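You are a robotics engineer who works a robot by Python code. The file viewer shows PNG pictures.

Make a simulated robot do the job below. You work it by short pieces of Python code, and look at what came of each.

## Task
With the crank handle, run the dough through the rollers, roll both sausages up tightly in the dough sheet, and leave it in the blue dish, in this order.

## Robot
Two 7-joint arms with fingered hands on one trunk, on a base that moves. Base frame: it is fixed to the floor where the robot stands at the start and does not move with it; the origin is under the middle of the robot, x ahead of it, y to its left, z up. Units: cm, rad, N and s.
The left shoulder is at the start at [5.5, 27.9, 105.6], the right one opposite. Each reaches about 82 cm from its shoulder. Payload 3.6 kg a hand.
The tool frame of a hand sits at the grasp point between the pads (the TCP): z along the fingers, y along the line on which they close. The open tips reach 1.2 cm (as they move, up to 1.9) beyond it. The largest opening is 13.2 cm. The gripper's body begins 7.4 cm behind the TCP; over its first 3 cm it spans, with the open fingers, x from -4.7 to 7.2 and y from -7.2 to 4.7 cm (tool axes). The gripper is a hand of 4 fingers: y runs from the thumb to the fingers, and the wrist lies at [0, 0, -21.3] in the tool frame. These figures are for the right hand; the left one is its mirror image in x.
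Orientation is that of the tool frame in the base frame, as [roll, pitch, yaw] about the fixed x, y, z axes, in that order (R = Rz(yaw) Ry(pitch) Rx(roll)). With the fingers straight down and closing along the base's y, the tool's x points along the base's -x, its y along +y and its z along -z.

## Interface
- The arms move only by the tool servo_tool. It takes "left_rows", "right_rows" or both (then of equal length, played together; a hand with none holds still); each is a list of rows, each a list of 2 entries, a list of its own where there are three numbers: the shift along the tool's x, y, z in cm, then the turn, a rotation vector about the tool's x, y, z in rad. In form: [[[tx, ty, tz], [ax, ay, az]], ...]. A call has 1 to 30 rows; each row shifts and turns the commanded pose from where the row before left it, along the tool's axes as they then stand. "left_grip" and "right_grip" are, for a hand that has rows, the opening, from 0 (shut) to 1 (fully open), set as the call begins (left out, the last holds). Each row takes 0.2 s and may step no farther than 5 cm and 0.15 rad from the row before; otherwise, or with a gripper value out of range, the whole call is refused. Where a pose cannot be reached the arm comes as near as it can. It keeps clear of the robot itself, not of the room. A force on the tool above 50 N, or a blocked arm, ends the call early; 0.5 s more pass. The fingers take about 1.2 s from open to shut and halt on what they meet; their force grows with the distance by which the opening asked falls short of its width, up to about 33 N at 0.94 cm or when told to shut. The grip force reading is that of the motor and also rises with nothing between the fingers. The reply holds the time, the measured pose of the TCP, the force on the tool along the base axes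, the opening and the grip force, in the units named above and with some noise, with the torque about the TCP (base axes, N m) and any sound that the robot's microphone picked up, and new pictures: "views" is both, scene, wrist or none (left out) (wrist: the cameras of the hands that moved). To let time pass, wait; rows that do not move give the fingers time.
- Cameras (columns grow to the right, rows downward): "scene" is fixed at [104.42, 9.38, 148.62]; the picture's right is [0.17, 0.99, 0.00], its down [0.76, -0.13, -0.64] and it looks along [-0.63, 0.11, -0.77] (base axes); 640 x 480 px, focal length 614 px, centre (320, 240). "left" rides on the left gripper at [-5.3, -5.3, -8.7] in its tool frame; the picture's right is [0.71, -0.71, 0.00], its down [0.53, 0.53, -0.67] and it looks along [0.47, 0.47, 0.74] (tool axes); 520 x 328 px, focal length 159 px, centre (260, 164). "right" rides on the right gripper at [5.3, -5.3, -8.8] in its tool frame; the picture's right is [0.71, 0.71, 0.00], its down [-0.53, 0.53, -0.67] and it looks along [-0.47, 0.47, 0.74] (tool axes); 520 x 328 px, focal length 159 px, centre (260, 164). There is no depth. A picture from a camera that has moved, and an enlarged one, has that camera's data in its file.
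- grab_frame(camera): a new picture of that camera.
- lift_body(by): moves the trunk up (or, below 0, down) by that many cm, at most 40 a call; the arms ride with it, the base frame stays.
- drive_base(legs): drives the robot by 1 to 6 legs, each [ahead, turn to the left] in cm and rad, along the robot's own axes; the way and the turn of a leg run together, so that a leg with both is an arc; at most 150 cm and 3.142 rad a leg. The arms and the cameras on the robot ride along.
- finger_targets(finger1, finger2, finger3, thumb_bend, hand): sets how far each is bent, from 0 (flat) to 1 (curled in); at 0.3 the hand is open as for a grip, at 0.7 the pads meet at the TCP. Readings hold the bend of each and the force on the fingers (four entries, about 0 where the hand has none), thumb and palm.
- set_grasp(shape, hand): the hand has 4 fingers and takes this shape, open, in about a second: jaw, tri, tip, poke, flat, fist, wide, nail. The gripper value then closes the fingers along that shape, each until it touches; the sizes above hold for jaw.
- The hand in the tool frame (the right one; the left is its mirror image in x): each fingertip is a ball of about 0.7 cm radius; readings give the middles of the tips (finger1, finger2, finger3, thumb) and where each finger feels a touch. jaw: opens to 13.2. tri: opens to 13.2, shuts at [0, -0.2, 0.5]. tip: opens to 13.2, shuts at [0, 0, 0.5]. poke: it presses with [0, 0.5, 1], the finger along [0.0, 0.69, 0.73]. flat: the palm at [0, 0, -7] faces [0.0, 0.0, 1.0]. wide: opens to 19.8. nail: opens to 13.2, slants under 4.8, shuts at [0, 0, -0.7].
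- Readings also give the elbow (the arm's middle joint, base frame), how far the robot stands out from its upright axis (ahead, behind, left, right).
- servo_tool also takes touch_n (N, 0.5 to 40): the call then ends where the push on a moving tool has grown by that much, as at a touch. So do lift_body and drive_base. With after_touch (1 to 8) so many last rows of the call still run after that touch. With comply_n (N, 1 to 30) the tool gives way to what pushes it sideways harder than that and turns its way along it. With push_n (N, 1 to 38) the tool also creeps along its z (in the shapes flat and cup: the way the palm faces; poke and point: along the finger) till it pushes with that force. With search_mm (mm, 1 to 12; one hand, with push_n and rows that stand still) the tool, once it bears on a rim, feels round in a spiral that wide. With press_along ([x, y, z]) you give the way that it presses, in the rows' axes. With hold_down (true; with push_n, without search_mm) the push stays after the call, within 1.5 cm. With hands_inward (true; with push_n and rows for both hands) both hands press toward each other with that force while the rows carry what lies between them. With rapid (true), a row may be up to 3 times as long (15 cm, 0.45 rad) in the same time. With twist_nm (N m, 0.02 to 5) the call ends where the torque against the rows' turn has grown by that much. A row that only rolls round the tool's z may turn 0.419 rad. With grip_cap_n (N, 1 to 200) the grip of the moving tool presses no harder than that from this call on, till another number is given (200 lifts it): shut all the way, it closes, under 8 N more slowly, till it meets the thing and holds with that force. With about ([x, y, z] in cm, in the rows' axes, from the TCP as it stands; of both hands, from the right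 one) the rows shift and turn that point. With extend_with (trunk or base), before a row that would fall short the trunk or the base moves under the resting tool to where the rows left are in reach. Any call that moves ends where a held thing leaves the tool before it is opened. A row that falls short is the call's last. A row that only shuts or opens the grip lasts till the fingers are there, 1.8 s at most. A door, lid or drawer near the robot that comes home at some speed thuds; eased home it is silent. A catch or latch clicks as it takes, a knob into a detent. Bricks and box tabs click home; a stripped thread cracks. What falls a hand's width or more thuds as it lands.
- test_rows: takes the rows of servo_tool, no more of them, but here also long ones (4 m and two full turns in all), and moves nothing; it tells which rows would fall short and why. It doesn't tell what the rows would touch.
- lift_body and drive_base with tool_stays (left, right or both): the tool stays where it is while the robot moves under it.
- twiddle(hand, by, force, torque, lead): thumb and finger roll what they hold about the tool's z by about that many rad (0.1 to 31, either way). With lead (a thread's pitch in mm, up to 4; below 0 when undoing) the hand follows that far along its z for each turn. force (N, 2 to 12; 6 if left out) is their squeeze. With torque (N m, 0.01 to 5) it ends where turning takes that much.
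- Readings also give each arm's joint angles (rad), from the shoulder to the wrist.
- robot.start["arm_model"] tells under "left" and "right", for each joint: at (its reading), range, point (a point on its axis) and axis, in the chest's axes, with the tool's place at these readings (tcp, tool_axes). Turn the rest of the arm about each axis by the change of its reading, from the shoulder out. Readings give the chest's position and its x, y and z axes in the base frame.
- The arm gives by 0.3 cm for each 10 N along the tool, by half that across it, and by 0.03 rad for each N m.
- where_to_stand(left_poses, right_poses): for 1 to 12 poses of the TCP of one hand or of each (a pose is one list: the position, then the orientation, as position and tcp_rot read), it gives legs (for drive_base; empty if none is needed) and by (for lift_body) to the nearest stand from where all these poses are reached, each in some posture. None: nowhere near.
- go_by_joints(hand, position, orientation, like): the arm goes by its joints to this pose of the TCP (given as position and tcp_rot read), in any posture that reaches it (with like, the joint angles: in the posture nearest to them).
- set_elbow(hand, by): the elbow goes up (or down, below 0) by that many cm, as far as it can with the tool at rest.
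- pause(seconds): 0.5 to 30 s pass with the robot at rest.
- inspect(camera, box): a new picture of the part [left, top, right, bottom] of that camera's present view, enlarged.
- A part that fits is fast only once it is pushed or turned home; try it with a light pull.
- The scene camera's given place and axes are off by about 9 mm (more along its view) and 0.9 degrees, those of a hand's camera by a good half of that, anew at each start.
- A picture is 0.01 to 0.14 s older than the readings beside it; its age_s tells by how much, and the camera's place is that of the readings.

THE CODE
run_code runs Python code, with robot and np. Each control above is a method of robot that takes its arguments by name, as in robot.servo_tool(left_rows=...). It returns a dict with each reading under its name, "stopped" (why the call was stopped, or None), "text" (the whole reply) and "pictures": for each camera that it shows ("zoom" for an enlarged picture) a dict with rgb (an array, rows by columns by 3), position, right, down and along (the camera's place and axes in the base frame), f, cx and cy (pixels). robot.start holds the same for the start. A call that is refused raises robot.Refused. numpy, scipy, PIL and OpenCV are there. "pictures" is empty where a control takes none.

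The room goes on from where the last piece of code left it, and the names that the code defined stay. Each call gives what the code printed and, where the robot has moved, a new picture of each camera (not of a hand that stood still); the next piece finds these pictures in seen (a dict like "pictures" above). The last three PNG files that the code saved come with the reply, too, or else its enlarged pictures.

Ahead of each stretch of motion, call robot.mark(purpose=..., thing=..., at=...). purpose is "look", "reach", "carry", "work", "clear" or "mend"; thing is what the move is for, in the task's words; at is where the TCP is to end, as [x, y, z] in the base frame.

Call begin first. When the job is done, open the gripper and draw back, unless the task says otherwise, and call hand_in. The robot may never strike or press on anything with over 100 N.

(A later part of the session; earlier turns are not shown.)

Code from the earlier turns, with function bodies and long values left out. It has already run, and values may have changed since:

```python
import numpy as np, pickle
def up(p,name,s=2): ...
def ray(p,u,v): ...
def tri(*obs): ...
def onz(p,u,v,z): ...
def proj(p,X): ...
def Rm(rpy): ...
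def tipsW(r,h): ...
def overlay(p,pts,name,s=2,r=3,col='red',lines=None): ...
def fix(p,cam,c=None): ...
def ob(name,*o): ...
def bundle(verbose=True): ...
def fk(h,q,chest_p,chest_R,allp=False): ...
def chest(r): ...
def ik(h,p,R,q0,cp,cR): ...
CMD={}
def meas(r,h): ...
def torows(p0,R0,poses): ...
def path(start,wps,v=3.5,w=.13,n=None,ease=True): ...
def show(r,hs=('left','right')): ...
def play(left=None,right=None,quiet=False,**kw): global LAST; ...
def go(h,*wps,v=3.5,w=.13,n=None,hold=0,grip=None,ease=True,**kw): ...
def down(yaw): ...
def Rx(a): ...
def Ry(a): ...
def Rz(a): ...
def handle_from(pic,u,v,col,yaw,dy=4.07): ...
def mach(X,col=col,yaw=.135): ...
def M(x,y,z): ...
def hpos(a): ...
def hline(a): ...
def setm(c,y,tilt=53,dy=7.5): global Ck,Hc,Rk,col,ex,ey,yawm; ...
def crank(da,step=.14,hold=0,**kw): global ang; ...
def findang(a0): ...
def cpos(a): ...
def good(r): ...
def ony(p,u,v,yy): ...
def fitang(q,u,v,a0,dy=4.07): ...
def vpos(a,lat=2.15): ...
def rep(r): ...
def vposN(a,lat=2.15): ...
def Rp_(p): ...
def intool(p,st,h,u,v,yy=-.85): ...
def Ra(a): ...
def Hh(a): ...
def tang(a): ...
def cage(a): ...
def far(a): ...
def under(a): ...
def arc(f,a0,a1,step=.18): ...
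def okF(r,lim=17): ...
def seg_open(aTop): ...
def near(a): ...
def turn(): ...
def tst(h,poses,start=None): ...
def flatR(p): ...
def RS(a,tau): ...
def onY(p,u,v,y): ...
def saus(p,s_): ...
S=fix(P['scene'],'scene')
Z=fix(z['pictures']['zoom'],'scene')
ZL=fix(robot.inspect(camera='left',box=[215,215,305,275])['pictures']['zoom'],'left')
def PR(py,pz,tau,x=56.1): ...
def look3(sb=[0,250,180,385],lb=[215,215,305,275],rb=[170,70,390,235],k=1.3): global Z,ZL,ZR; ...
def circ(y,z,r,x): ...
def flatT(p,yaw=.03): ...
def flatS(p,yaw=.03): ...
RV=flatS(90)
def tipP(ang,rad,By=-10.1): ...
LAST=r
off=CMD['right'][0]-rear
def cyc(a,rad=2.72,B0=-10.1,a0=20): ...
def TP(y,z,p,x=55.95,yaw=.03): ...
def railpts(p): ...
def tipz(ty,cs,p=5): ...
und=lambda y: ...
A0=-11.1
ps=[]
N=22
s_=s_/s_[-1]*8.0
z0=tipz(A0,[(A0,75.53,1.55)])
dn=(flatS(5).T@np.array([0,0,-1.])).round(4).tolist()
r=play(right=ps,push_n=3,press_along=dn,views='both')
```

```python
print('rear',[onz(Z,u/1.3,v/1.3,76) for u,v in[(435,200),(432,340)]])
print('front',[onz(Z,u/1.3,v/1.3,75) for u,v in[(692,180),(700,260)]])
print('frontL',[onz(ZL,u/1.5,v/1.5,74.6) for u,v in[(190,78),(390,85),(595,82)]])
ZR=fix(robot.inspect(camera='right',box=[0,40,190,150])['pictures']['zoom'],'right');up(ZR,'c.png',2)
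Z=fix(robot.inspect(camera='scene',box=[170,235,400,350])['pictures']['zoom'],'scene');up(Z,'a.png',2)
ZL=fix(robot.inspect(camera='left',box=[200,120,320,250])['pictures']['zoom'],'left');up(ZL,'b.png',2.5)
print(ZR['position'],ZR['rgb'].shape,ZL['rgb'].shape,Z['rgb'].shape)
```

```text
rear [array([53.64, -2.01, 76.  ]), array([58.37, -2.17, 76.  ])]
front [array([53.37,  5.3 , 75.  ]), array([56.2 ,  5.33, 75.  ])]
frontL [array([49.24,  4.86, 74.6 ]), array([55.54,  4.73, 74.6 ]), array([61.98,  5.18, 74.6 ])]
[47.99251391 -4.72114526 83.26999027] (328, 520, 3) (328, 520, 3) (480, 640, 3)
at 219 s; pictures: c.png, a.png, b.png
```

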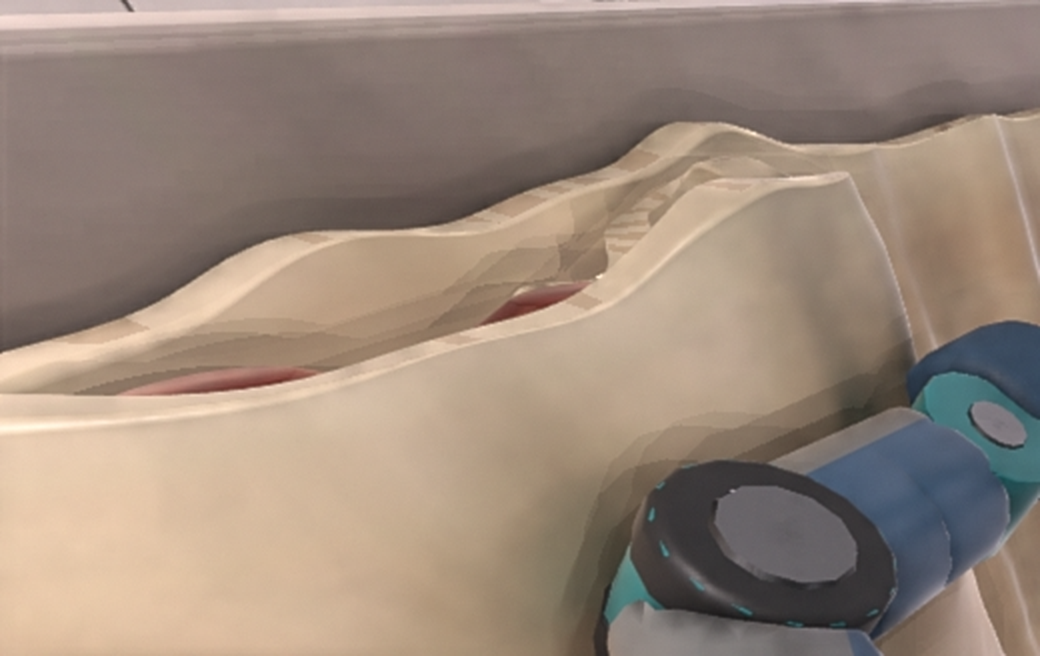

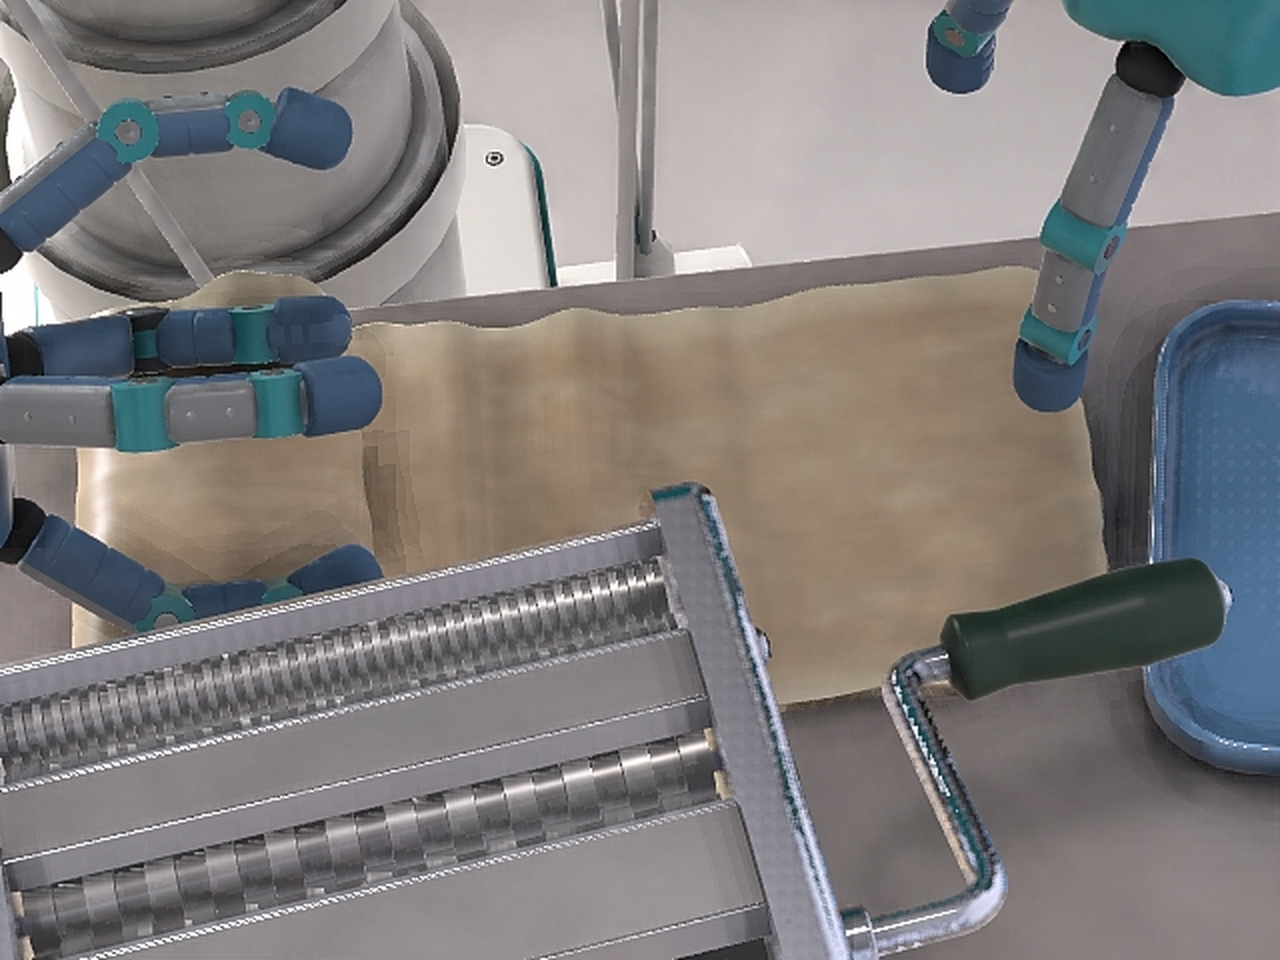

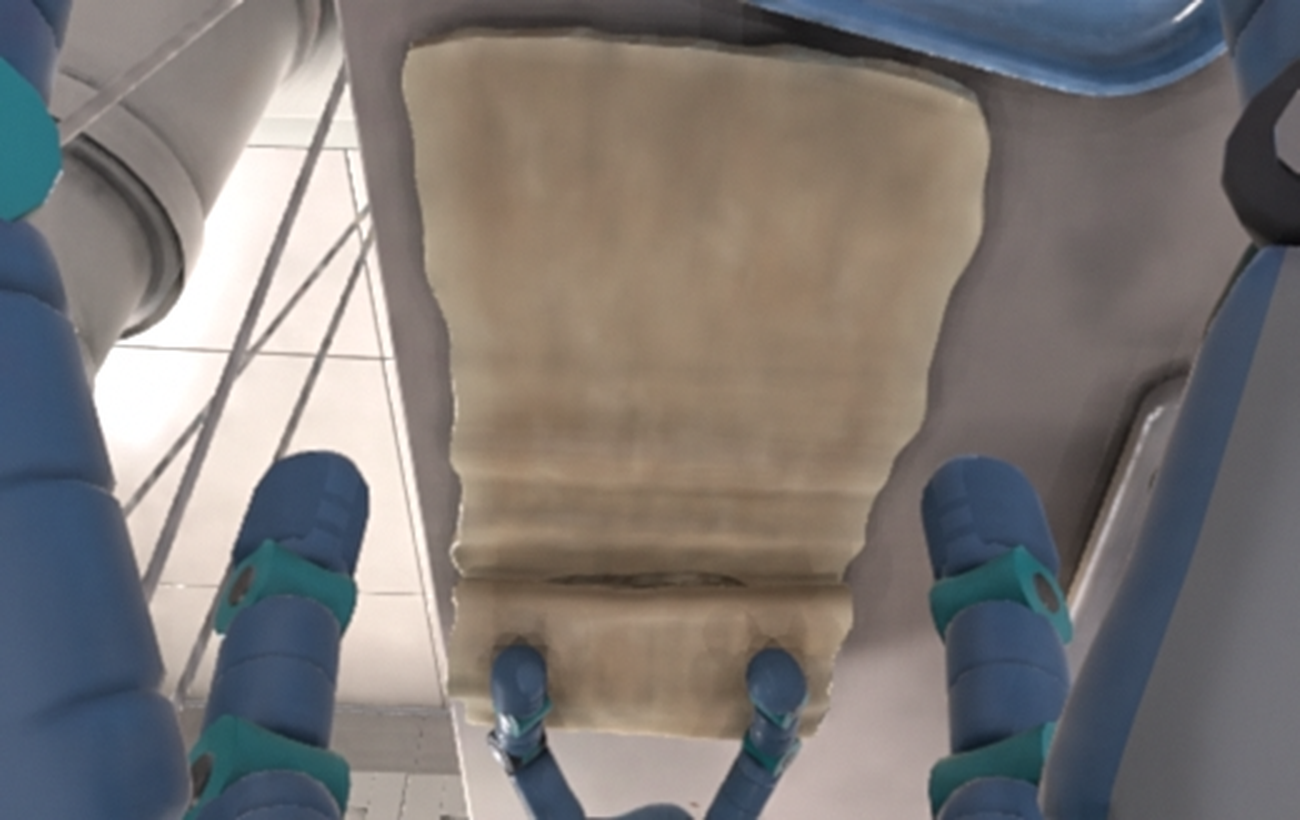

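```python
def onX(p,u,v,x):
    o,d=ray(p,u,v);return (o+d*(x-o[0])/d[0]).round(2)
print('tail now',[onz(ZL,u/2.5,v/2.5,74.35) for u,v in[(410,48),(600,38),(850,58),(975,100)]])
print('dish edge',[onz(ZL,u/2.5,v/2.5,75.0) for u,v in[(750,0),(900,52),(1090,95)]])
print('tail scene',[onz(Z,u/2,v/2,74.35) for u,v in[(1025,267),(1085,410),(1105,550),(800,706)]])
print('tail before',[onz(S,u/2,v/2,74.35) for u,v in[(612,508),(632,560),(640,630)]])
for nm,(u,v) in dict(A=(235,372),B=(555,285)).items():
    print(nm,[onz(ZR,u/2,v/2,z) for z in(75.2,75.6,76,76.4)])
for nm,(u,v) in dict(nose=(845,178),topedge=(600,300),top2=(300,395),bot=(680,125),bot2=(300,235),fold=(610,250),hem=(730,160)).items():
    print(nm,[onz(ZR,u/2,v/2,z) for z in(74.3,75.2,76,77)])
```

```text
tail now [array([50.13, 24.17, 74.35]), array([53.95, 24.52, 74.35]), array([58.99, 24.25, 74.35]), array([61.75, 23.36, 74.35])]
dish edge [array([56.78, 25.76, 75.  ]), array([59.79, 24.78, 75.  ]), array([63.76, 23.95, 75.  ])]
tail scene [array([49.77, 23.75, 74.35]), array([54.77, 24.42, 74.35]), array([59.21, 24.05, 74.35]), array([62.58, 15.54, 74.35])]
tail before [array([48.59, 16.43, 74.35]), array([53.66, 17.21, 74.35]), array([59.78, 16.86, 74.35])]
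A [array([50.09,  0.17, 75.2 ]), array([ 4.998e+01, -7.000e-02,  7.560e+01]), array([49.88, -0.31, 76.  ]), array([49.78, -0.56, 76.4 ])]
B [array([50.21,  2.52, 75.2 ]), array([50.1 ,  2.16, 75.6 ]), array([49.99,  1.8 , 76.  ]), array([49.88,  1.44, 76.4 ])]
nose [array([50.4 ,  8.04, 74.3 ]), array([50.16,  6.76, 75.2 ]), array([49.95,  5.62, 76.  ]), array([49.68,  4.2 , 77.  ])]
topedge [array([50.69,  3.68, 74.3 ]), array([50.42,  2.84, 75.2 ]), array([50.18,  2.09, 76.  ]), array([49.88,  1.15, 77.  ])]
top2 [array([50.58,  0.95, 74.3 ]), array([50.32,  0.38, 75.2 ]), array([50.09, -0.13, 76.  ]), array([49.8 , -0.76, 77.  ])]
bot [array([49.5 ,  5.69, 74.3 ]), array([49.35,  4.64, 75.2 ]), array([49.21,  3.71, 76.  ]), array([49.04,  2.55, 77.  ])]
bot2 [array([49.66,  1.68, 74.3 ]), array([49.49,  1.04, 75.2 ]), array([49.34,  0.47, 76.  ]), array([49.16, -0.24, 77.  ])]
fold [array([50.34,  4.08, 74.3 ]), array([50.1,  3.2, 75.2]), array([49.89,  2.41, 76.  ]), array([49.63,  1.43, 77.  ])]
hem [array([49.9 ,  6.17, 74.3 ]), array([49.71,  5.07, 75.2 ]), array([49.54,  4.1 , 76.  ]), array([49.32,  2.89, 77.  ])]
at 219 s; pictures: none, as the robot has not moved
```

```python
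T=tipsW(LAST,'right');t0=(T[2]+T[3])/2;A0=-.25;N=14
CMD['right']=meas(LAST,'right')
s_=np.cumsum(np.r_[.4,.8,np.ones(N-4),.8,.4]);s_=s_/s_[-1]*4.6
zz=lambda d: tipz(t0[1]-2*d,[(A0-d+k,75.53,1.55) for k in(0,2.35)])
p0,R0=CMD['right']
ps=[(p0+np.array([.06*d,-2*d,zz(d)-zz(0)]),R0) for d in s_]
print(np.round([p[0][2] for p in ps],2))
robot.mark(purpose='mend',thing='dough roll',at=list(ps[-1][0].round(1)))
r=play(right=ps,push_n=3,press_along=dn,views='both');print(tipsW(r,'right').round(2))
look3(sb=[90,250,230,375],lb=[205,200,315,275],rb=[20,20,300,220])
```

```text
[81.69 81.72 81.71 81.66 81.6  81.62 81.66 81.71 81.72 81.68 81.62 81.56
 81.52 81.5 ]
t 221.6 stopped: None
  right [55.78, -4.44, 81.46] [1.697, -0.783, 3.075] F [-1.6, 0.7, 3.8] T [-0.02, 0.03, 0.0] w 9.27 gf 0.2 ff [0.1, 0.0, 0.0, 0.1, 0.0, 0.0]
   | right joints allow a turn about the tool's z of: [4.189, -2.618]
[[52.04 -3.51 85.16]
 [59.62 -3.5  85.18]
 [59.45 -4.12 77.65]
 [51.95 -4.4  77.66]]
at 222 s; pictures: scene, right, a.png, b.png, c.png
```

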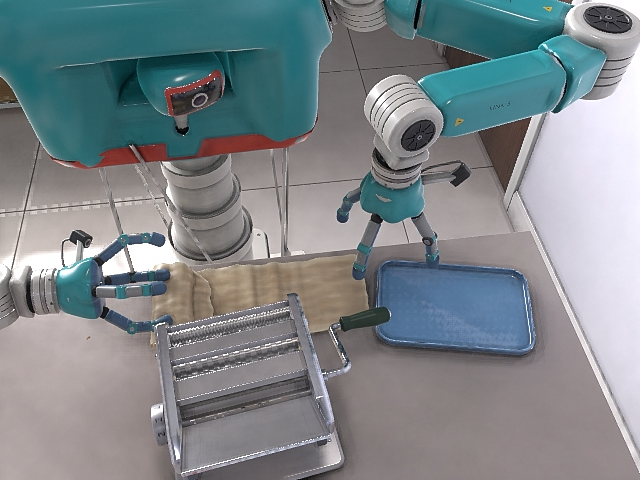

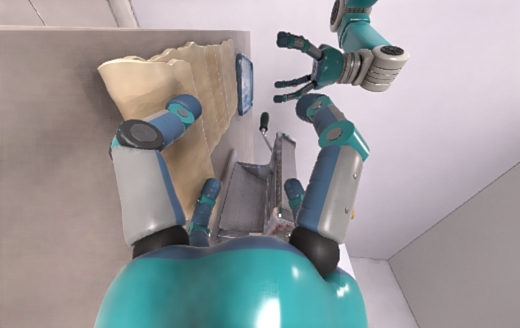

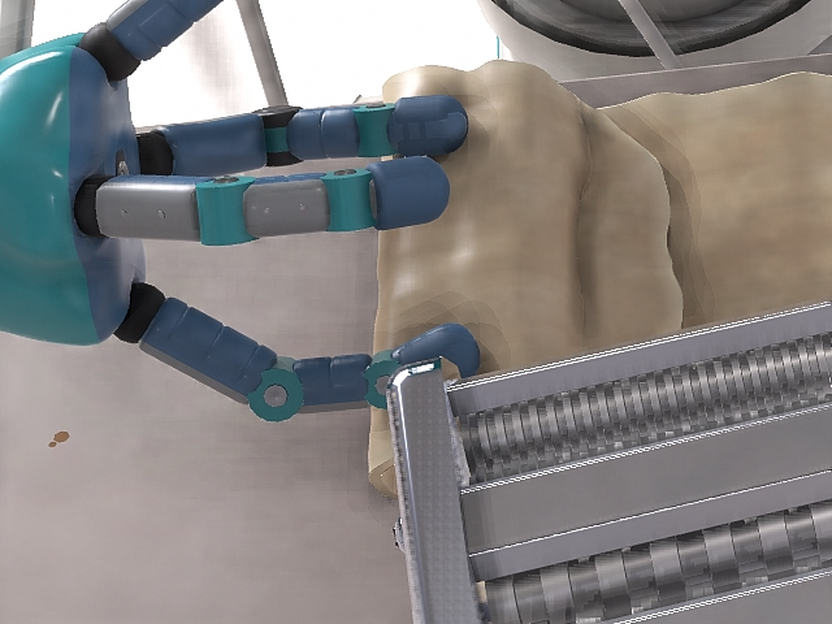

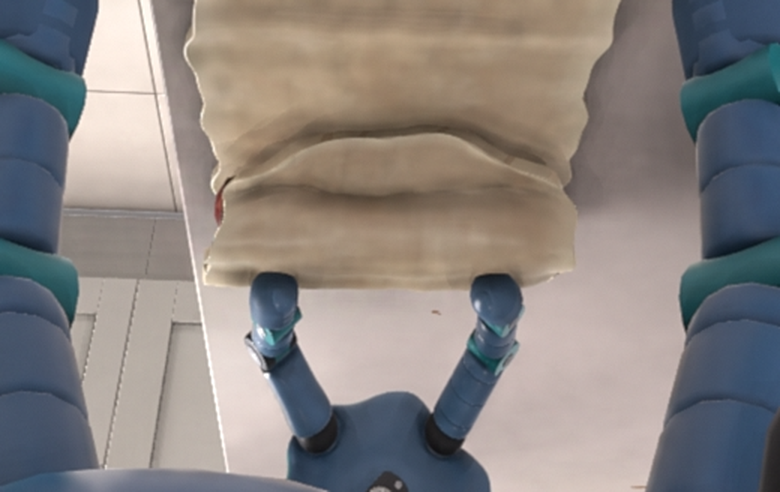

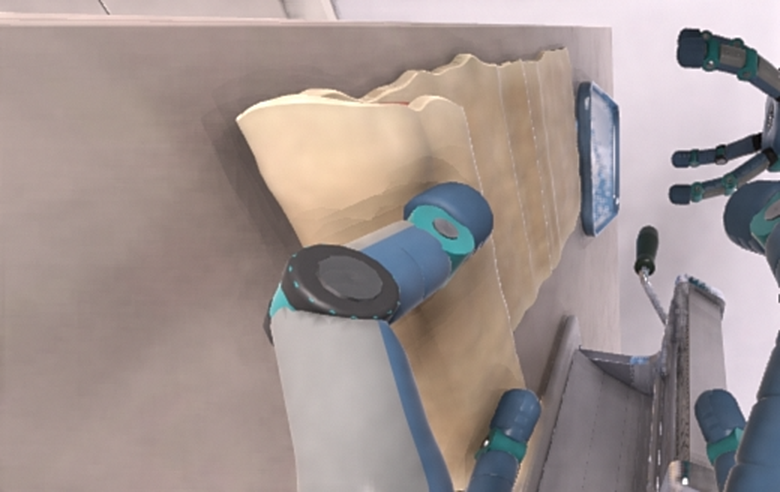

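```python
print('rear',[onz(Z,u/1.3,v/1.3,75.9) for u,v in[(370,450),(378,280),(384,90)]])
print('tongue end',tri((Z,672/1.3,245/1.3),(ZL,395/1.5,136/1.5)),tri((Z,682/1.3,300/1.3),(ZL,440/1.5,137/1.5)),tri((Z,660/1.3,165/1.3),(ZL,320/1.5,146/1.5)))
print('crease',tri((Z,580/1.3,255/1.3),(ZL,390/1.5,193/1.5)),tri((Z,590/1.3,130/1.3),(ZL,275/1.5,186/1.5)))
print('B end',tri((ZR,400/1.5,103/1.5),(ZL,217/1.5,207/1.5)))
print('bumps',[onz(Z,u/1.3,v/1.3,76.9) for u,v in[(425,68),(500,62)]])
Z=fix(robot.inspect(camera='scene',box=[140,255,230,325])['pictures']['zoom'],'scene');up(Z,'a.png',1.5)
ZL=fix(robot.inspect(camera='left',box=[228,205,298,250])['pictures']['zoom'],'left');up(ZL,'b.png',2)
ZR=fix(robot.inspect(camera='right',box=[90,40,210,115])['pictures']['zoom'],'right');up(ZR,'c.png',2)
```

```text
rear [array([61.15, -6.58, 75.9 ]), array([55.64, -6.45, 75.9 ]), array([48.9 , -6.38, 75.9 ])]
tongue end (array([55.52,  1.86, 75.01]), [0.35, 0.35]) (array([57.16,  1.98, 74.93]), [0.15, 0.15]) (array([52.99,  1.68, 75.38]), [0.41, 0.41])
crease (array([55.59, -0.78, 75.55]), [0.14, 0.14]) (array([51.54, -0.31, 75.72]), [0.29, 0.29])
B end (array([49.9 , -1.78, 75.62]), [0.23, 0.23])
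bumps [array([49.05, -4.98, 76.9 ]), array([49.17, -2.8 , 76.9 ])]
at 222 s; pictures: a.png, b.png, c.png
```

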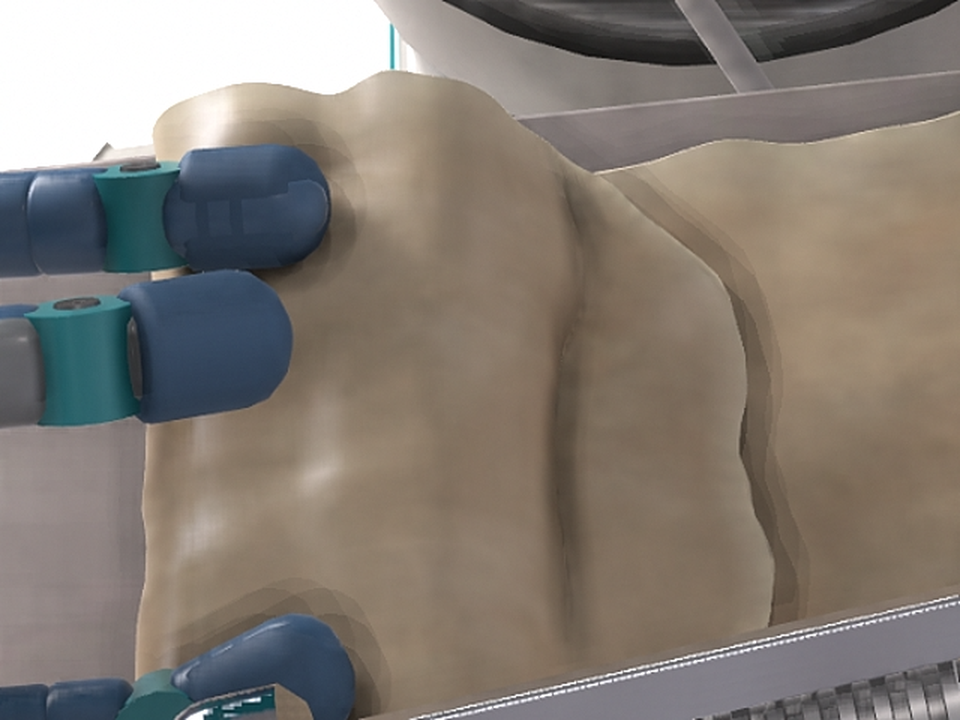

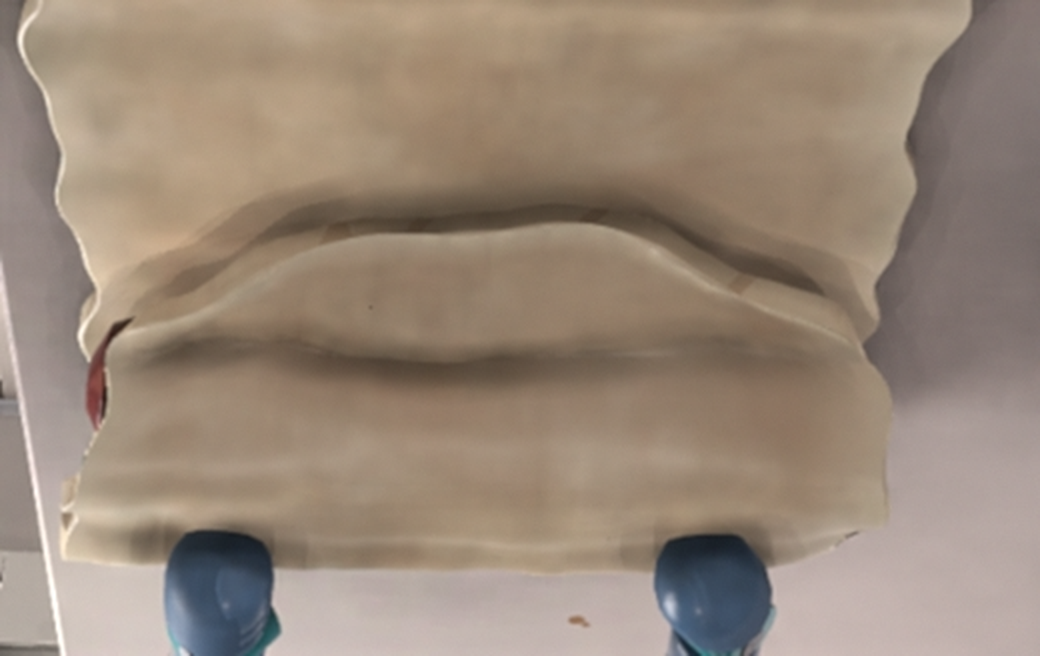

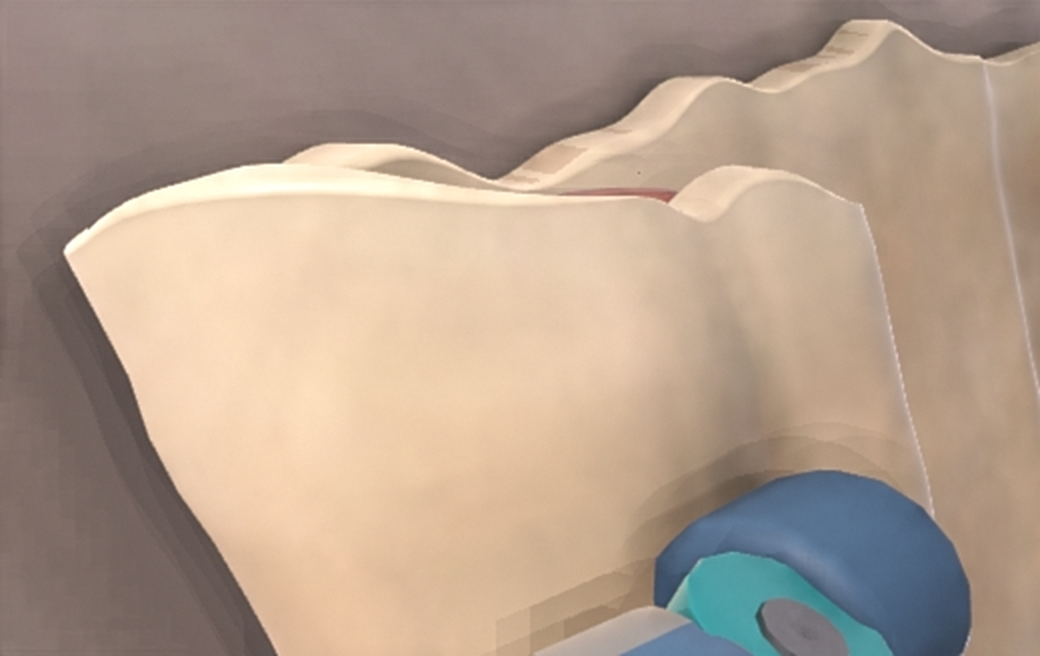

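```python
A0=-4.9;cs0=lambda d:[(A0-d+k,75.53,1.55) for k in(0,2.35)]
T=tipsW(LAST,'right');t0=(T[2]+T[3])/2;dz=t0[2]-tipz(t0[1],cs0(0));print('dz',dz)
CMD['right']=meas(LAST,'right')
zt=lambda ty,d: tipz(ty,cs0(d))+dz
robot.mark(purpose='mend',thing='dough roll',at=list(TP(-2.3,zt(-2.3,1.9),5,55.7)[0].round(1)))
r=go('right',TP(-3.9,78.8,5,55.7),TP(0.6,78.9,5,55.6),TP(1.5,zt(1.5,0)+.3,5,55.6),v=1.8,quiet=True);show(r,['right'])
p0,R0=CMD['right'];s_=np.cumsum([.5,1,1,1,1,1,.5])/6*1.95
ps=[(p0+np.array([.04*d,-2*d,zt(1.5-2*d,d)-zt(1.5,0)]),R0) for d in s_]
r=play(right=ps,push_n=3,press_along=dn,views='both');print(tipsW(r,'right').round(2))
look3(sb=[110,250,230,345],lb=[215,205,305,262],rb=[20,20,300,220])
```

```text
dz -0.2827915225187212
t 223.4 stopped: None
  right [55.58, 1.29, 81.68] [1.698, -0.781, 3.081] F [0.4, 0.7, 0.8] T [-0.01, -0.01, 0.04] w 9.28 gf 0.1 ff [0.0, 0.0, 0.0, 0.0, 0.0, 0.0]
   | right joints allow a turn about the tool's z of: [4.014, -2.618]
t 225.3 stopped: None
  right [55.68, -2.47, 81.73] [1.698, -0.781, 3.081] F [-1.6, 0.9, 4.8] T [-0.08, -0.01, -0.03] w 9.17 gf 0.0 ff [0.1, 0.1, 0.1, 0.1, 0.0, 0.0]
   | right joints allow a turn about the tool's z of: [4.189, -2.618]
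[[51.92 -1.56 85.42]
 [59.51 -1.5  85.45]
 [59.37 -2.2  78.02]
 [51.85 -2.45 77.92]]
at 225 s; pictures: scene, right, a.png, b.png, c.png
```

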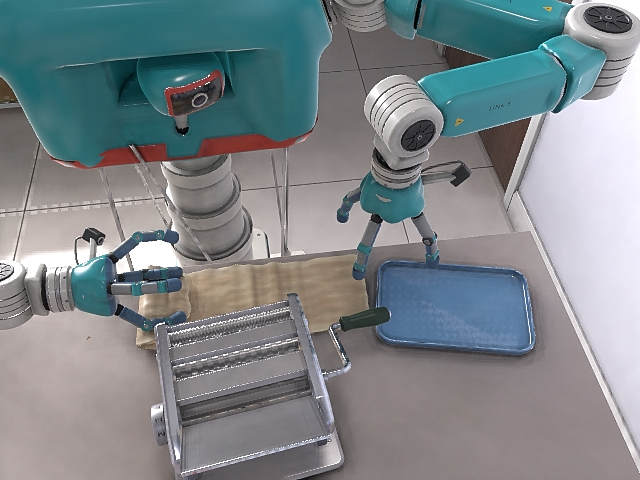

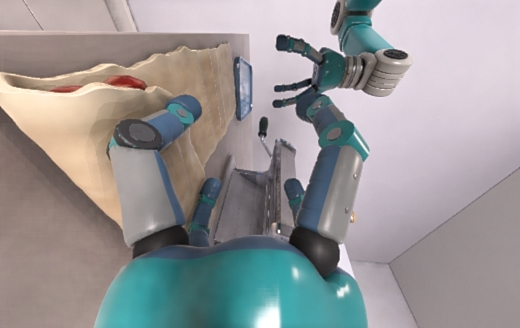

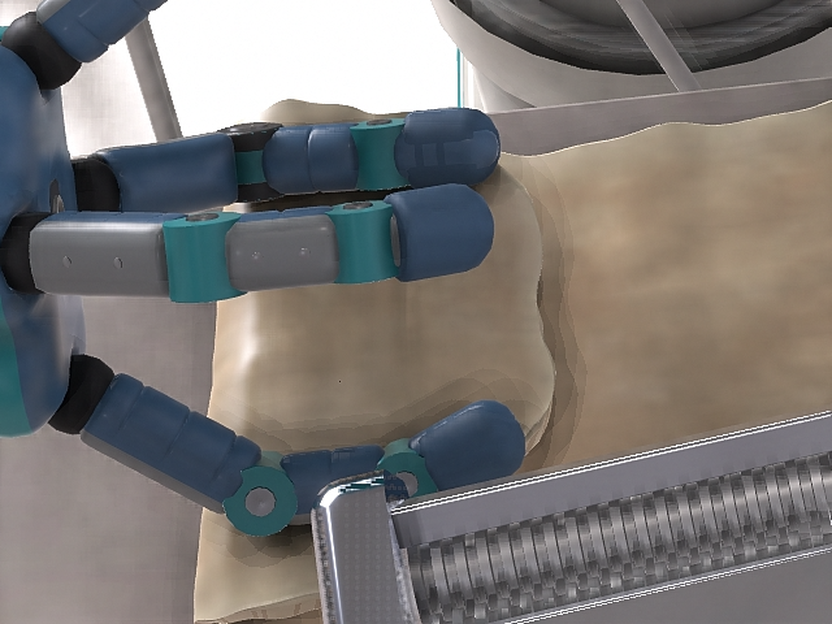

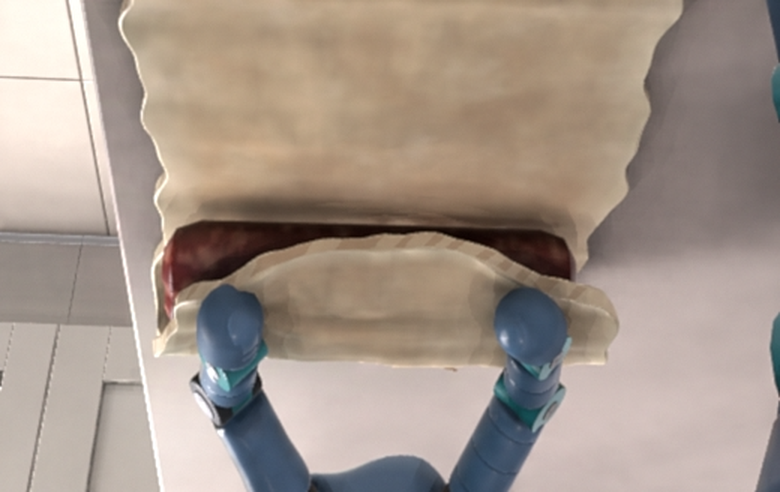

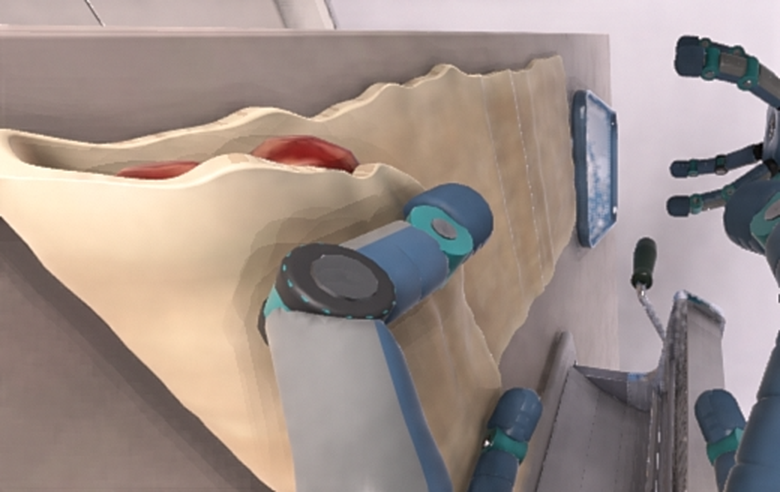

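```python
print('rear',[onz(Z,u/1.3,v/1.3,75.9) for u,v in[(195,600),(208,410),(217,300)]])
print('tongue end',tri((Z,553/1.3,380/1.3),(ZL,440/1.5,248/1.5)),tri((Z,541/1.3,250/1.3),(ZL,320/1.5,252/1.5)))
print('B end',tri((ZR,300/1.5,140/1.5),(ZL,166/1.5,268/1.5)))
print('B nearend via R',[onz(ZR,305/1.5,140/1.5,z) for z in (75.3,75.6,76)],'A',[onz(ZR,165/1.5,165/1.5,z) for z in (75.3,75.6,76)])
# B's lower silhouette in the left camera: tangent ray to a cylinder with its axis at z=75.53
for u,v in[(215,221),(380,225),(530,231)]:
    o,d=ray(ZL,u/1.5,v/1.5);dd=d[1:]/np.linalg.norm(d[1:]);n=np.array([dd[1],-dd[0]]);n*=np.sign(n[1])
    p=o[1:]+1.175*n;t=(75.53-p[1])/dd[1];print('B axis y',(p+t*dd).round(2),'x',onz(ZL,u/1.5,v/1.5,74.5))
```

```text
rear [array([61.04, -8.51, 75.9 ]), array([56.4 , -8.38, 75.9 ]), array([53.57, -8.27, 75.9 ])]
tongue end (array([57.02, -1.04, 76.27]), [0.0, 0.0]) (array([53.84, -1.16, 76.45]), [0.09, 0.09])
B end (array([49.81, -3.87, 75.73]), [0.2, 0.2])
B nearend via R [array([50.15, -3.29, 75.3 ]), array([50.07, -3.62, 75.6 ]), array([49.97, -4.06, 76.  ])] A [array([49.9 , -6.08, 75.3 ]), array([49.84, -6.3 , 75.6 ]), array([49.74, -6.6 , 76.  ])]
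B axis y [-4.13 75.53] x [50.86 -3.56 74.5 ]
B axis y [-4.15 75.53] x [55.5  -3.58 74.5 ]
B axis y [-4.32 75.53] x [59.75 -3.75 74.5 ]
at 225 s; pictures: none, as the robot has not moved
```

```python
CMD['right']=meas(LAST,'right');YW=-.02
robot.mark(purpose='reach',thing='dough sheet',at=[55.6,-3.9,79.2])
r=go('right',((55.7,-2.6,83.0),flatS(12,.02)),((55.65,-3.3,83.0),flatS(45,0)),((55.6,-3.8,79.6),flatS(90,YW)),v=1.6,w=.13,quiet=True)
r=robot.finger_targets(finger1=.53,finger2=.53,finger3=.2,thumb_bend=.2,hand='right');LAST=r;show(r,['right']);print(tipsW(r,'right').round(2))
look3(sb=[110,250,230,345],lb=[215,205,305,262],rb=[100,20,340,220])
```

```text
t 229.5 stopped: None
  right [55.61, -3.91, 79.48] [3.138, -0.004, 2.337] F [0.2, 0.7, -0.4] T [-0.04, 0.01, -0.05] w 7.61 gf 0.0 ff [0.1, 0.0, 0.0, 0.1, 0.1, 0.0]
[[53.14 -1.38 78.95]
 [58.1  -1.44 78.98]
 [61.27 -9.81 79.43]
 [49.56 -9.69 79.45]]
at 229 s; pictures: scene, right, a.png, b.png, c.png
```

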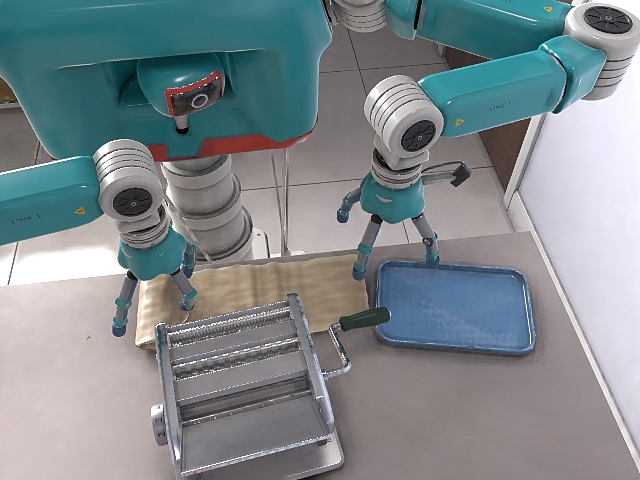

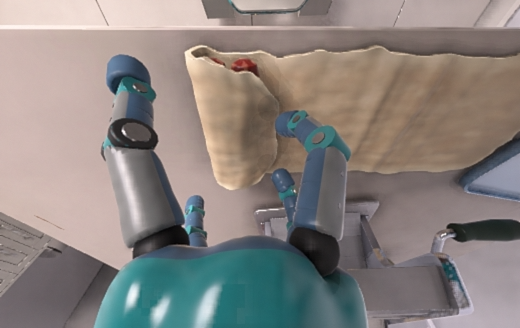

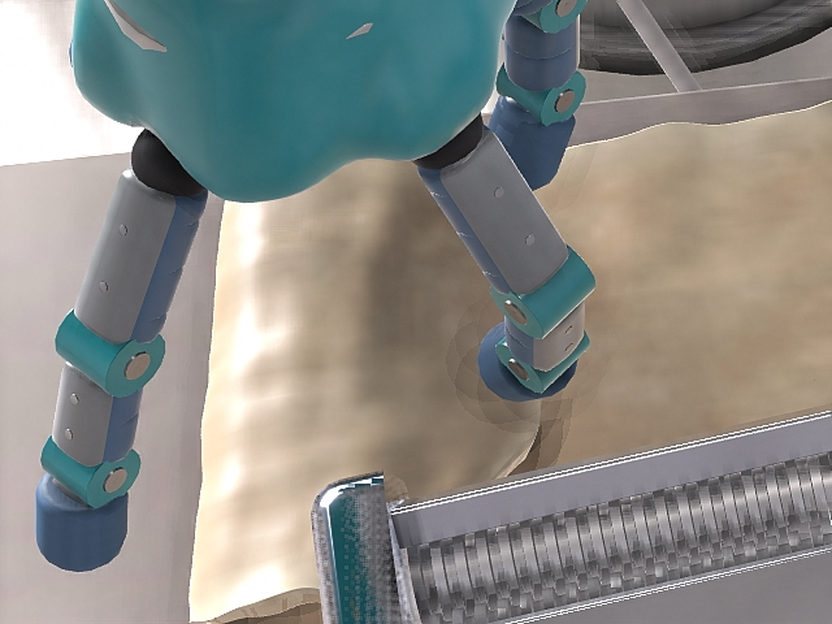

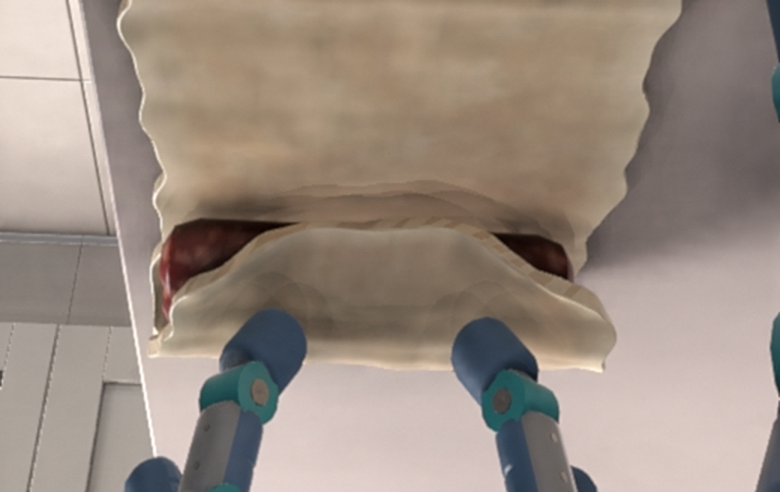

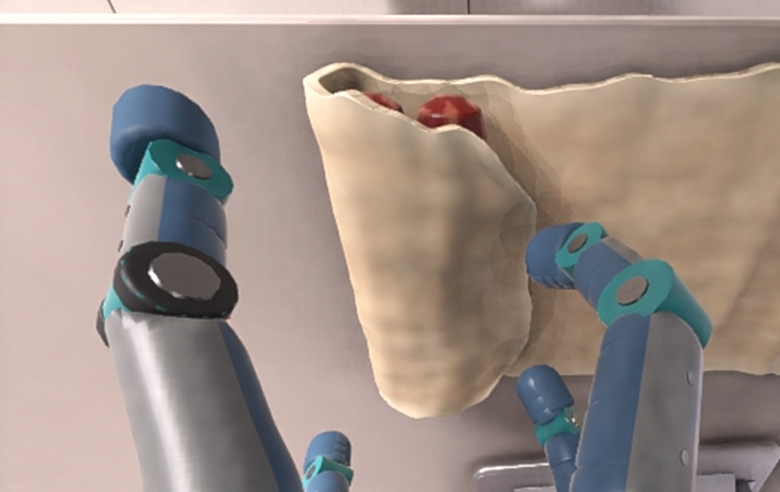

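```python
T=tipsW(LAST,'right');fo=CMD['right'][0]-(T[0]+T[1])/2;RV=flatS(90,YW)
FP=lambda y,z,x=55.65:(np.array([x,y,z])+fo,RV)
robot.mark(purpose='work',thing='dough sheet',at=list(FP(-10.5,75.3,55.9)[0].round(1)))
ps=[FP(-1.55,78.5),FP(-1.7,77.8),FP(-1.75,77.2),FP(-1.72,76.7),FP(-1.72,76.2),FP(-1.75,75.75),FP(-1.85,75.4),FP(-2.1,75.28),FP(-2.5,75.27)]
ps+=[FP(y,75.27,55.65+(-2.5-y)*.03) for y in -2.5-np.cumsum([.6,.8,1,1,1,1,1,.8,.5,.3])]
r=play(right=ps,views='both');print(tipsW(r,'right').round(2))
look3(sb=[50,265,190,375],lb=[215,215,305,272],rb=[100,0,340,200])
```

```text
t 233.6 stopped: None
  right [55.95, -12.89, 75.66] [3.135, -0.008, 2.337] F [-1.1, 1.9, 0.9] T [0.02, -0.04, 0.02] w 7.55 gf 0.1 ff [0.0, 0.0, 0.0, 0.0, 0.0, 0.0]
   | right joints allow a turn about the tool's z of: [2.269, -3.84]
[[ 53.47 -10.34  75.05]
 [ 58.44 -10.42  75.17]
 [ 61.75 -18.83  75.54]
 [ 49.97 -18.67  75.62]]
at 234 s; pictures: scene, right, a.png, b.png, c.png
```

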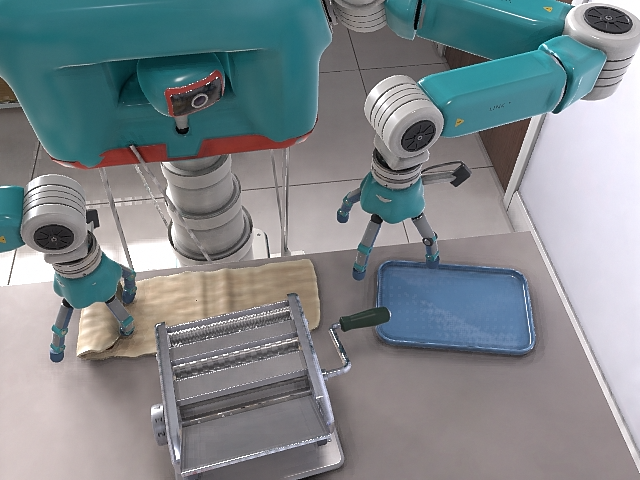

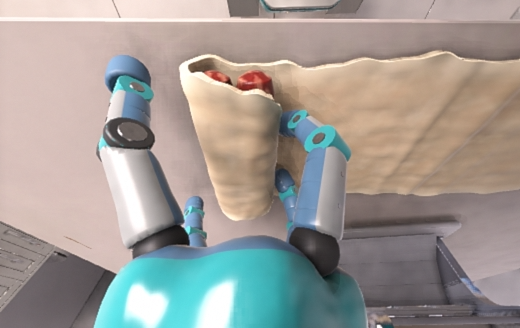

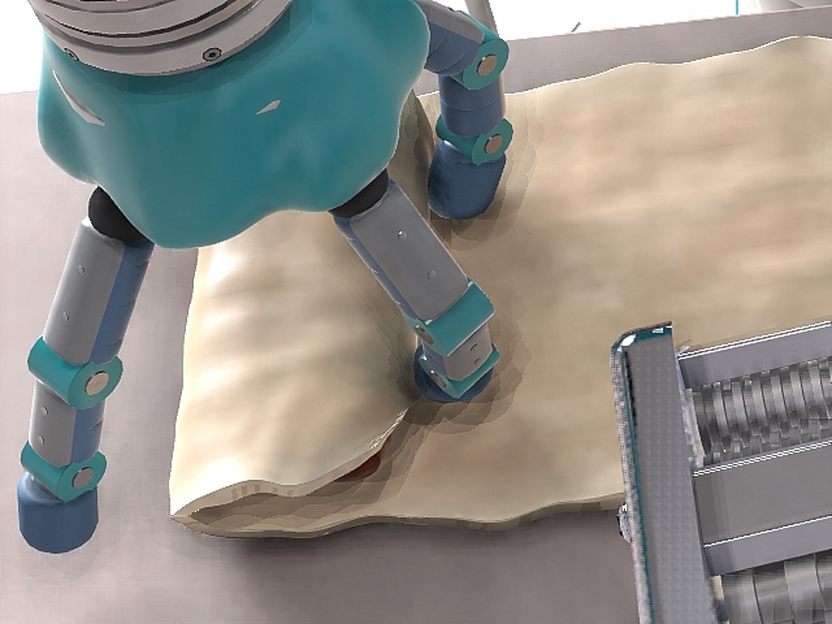

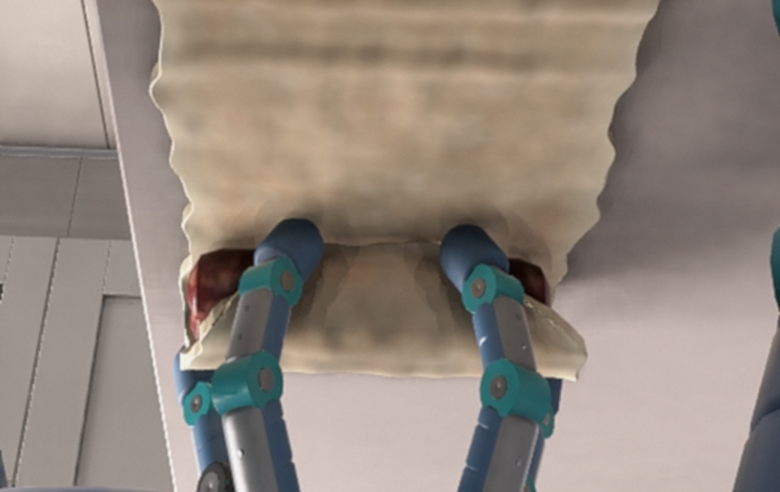

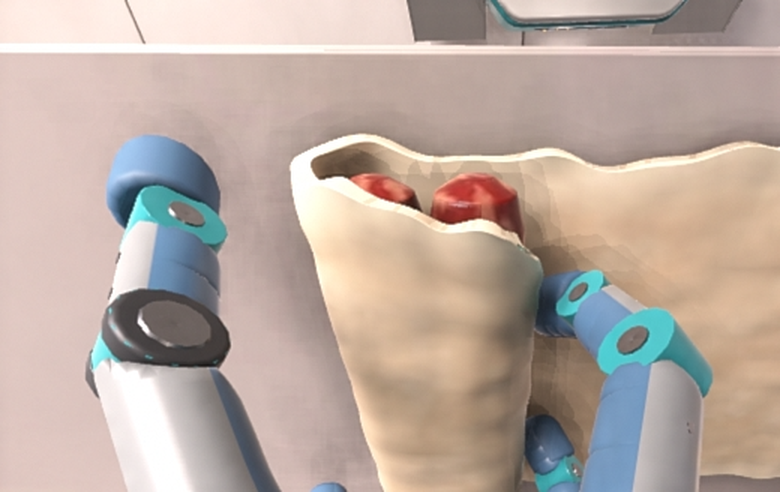

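```python
print('rear',[onz(Z,u/1.3,v/1.3,75.9) for u,v in[(172,490),(184,390),(197,260)]],[onz(ZR,u/1.5,v/1.5,76.1) for u,v in[(300,210),(340,350),(378,480)]])
print('B',onz(ZR,478/1.5,195/1.5,75.7),'A',onz(ZR,385/1.5,185/1.5,75.6))
robot.mark(purpose='reach',thing='dough roll',at=list(TP(-12.3,78.5,10,55.9,YW)[0].round(1)))
p0=CMD['right'][0]
r=go('right',(p0+[0,.45,.5],RV),(p0+[0,.6,3.4],flatS(86,YW)),n=4,quiet=True)
r=go('right',((55.9,-12.2,82.3),flatS(50,YW)),TP(-12.2,78.7,10,55.9,YW),v=1.6,w=.13,grip=.7,views='both');print(tipsW(r,'right').round(2))
look3(sb=[50,265,190,375],lb=[215,215,305,272],rb=[60,0,340,200])
```

```text
rear [array([ 61.37, -16.31,  75.9 ]), array([ 58.64, -16.27,  75.9 ]), array([ 54.91, -16.28,  75.9 ])] [array([ 50.54, -16.05,  76.1 ]), array([ 54.06, -16.17,  76.1 ]), array([ 59.85, -16.34,  76.1 ])]
B [ 50.43 -12.34  75.7 ] A [ 50.23 -14.31  75.6 ]
t 237.7 stopped: None
  right [56.07, -12.23, 82.13] [1.806, -0.773, 2.961] F [0.6, 0.4, 0.5] T [-0.02, 0.0, -0.02] w 9.12 gf 0.1 ff [0.0, 0.0, 0.1, 0.0, 0.0, 0.0]
   | right joints allow a turn about the tool's z of: [4.014, -2.618]
[[ 52.43 -11.03  85.71]
 [ 59.72 -11.17  85.66]
 [ 59.72 -12.44  78.44]
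 [ 52.35 -12.17  78.41]]
at 238 s; pictures: scene, right, a.png, b.png, c.png
```

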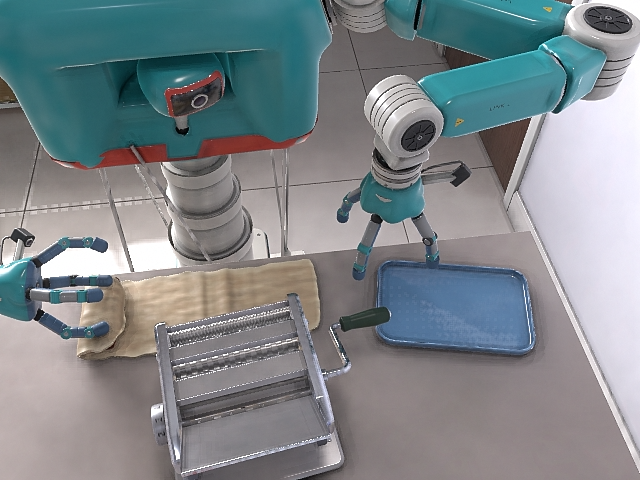

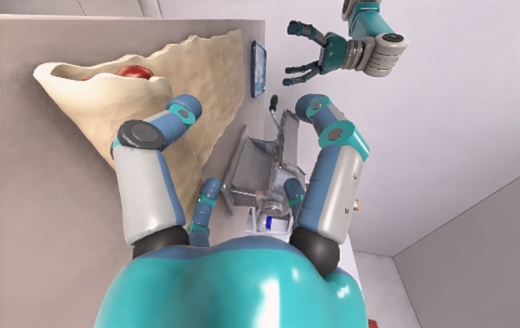

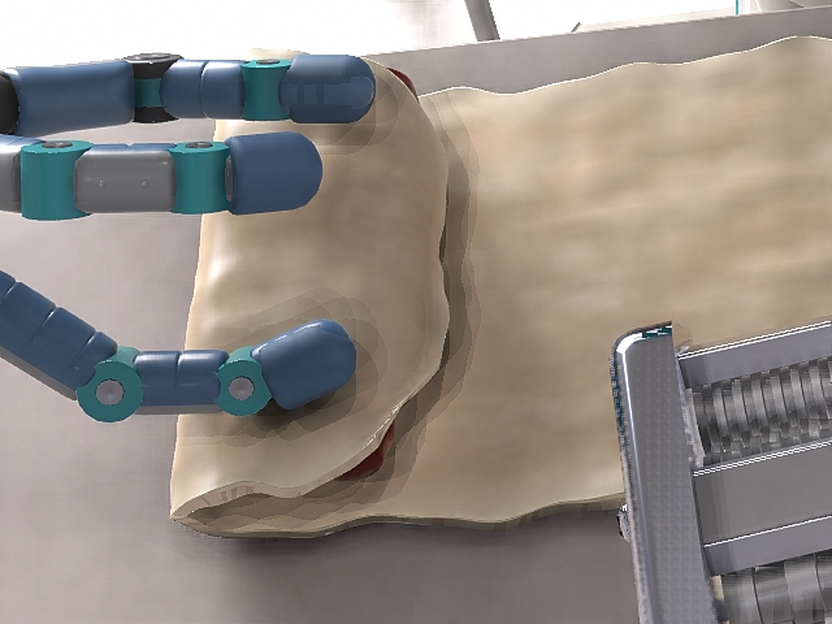

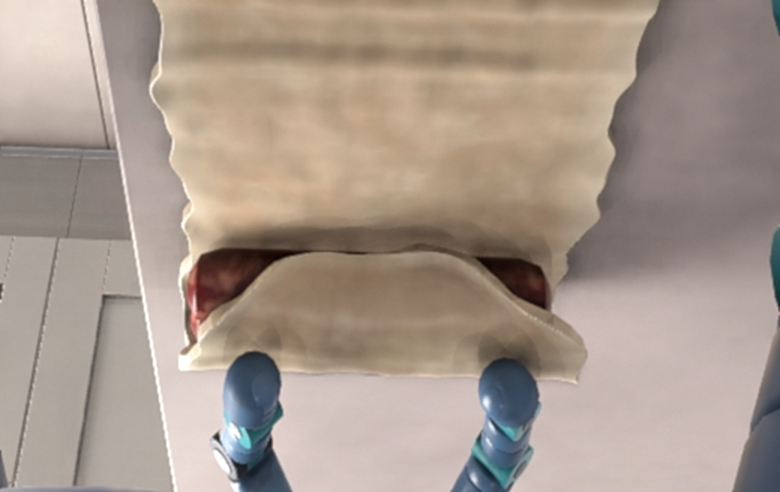

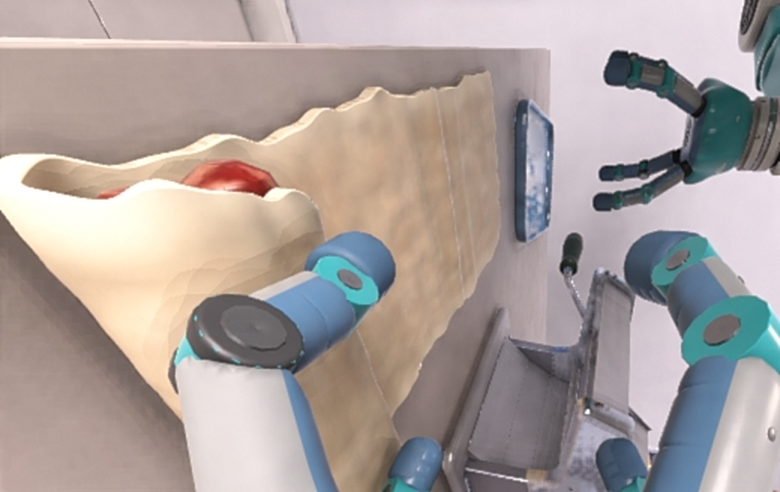

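```python
print('tongue end',tri((Z,448/1.3,305/1.3),(ZL,415/1.5,251/1.5)),tri((Z,447/1.3,180/1.3),(ZL,315/1.5,253/1.5)))
def Baxis(ZL,pts,k=1.5,r0=1.175,zc=75.53):
    for u,v in pts:
        o,d=ray(ZL,u/k,v/k);dd=d[1:]/np.linalg.norm(d[1:]);n=np.array([dd[1],-dd[0]]);n*=np.sign(n[1])
        p=o[1:]+r0*n;t=(zc-p[1])/dd[1];print('axis y',(p+t*dd).round(2),'x',onz(ZL,u/k,v/k,74.5)[0])
Baxis(ZL,[(225,249),(515,258)])
print(onz(Z,362/1.3,462/1.3,75.3))
Z=fix(robot.inspect(camera='scene',box=[70,290,160,365])['pictures']['zoom'],'scene');up(Z,'a.png',1.5)
ZL=fix(robot.inspect(camera='left',box=[232,235,290,265])['pictures']['zoom'],'left');up(ZL,'b.png',2)
```

```text
tongue end (array([ 56.71, -10.29,  74.97]), [0.12, 0.12]) (array([ 53.41, -10.31,  75.25]), [0.36, 0.36])
axis y [-12.03  75.53] x 50.78
axis y [-12.27  75.53] x 60.08
[ 60.93 -12.1   75.3 ]
at 238 s; pictures: a.png, b.png
```

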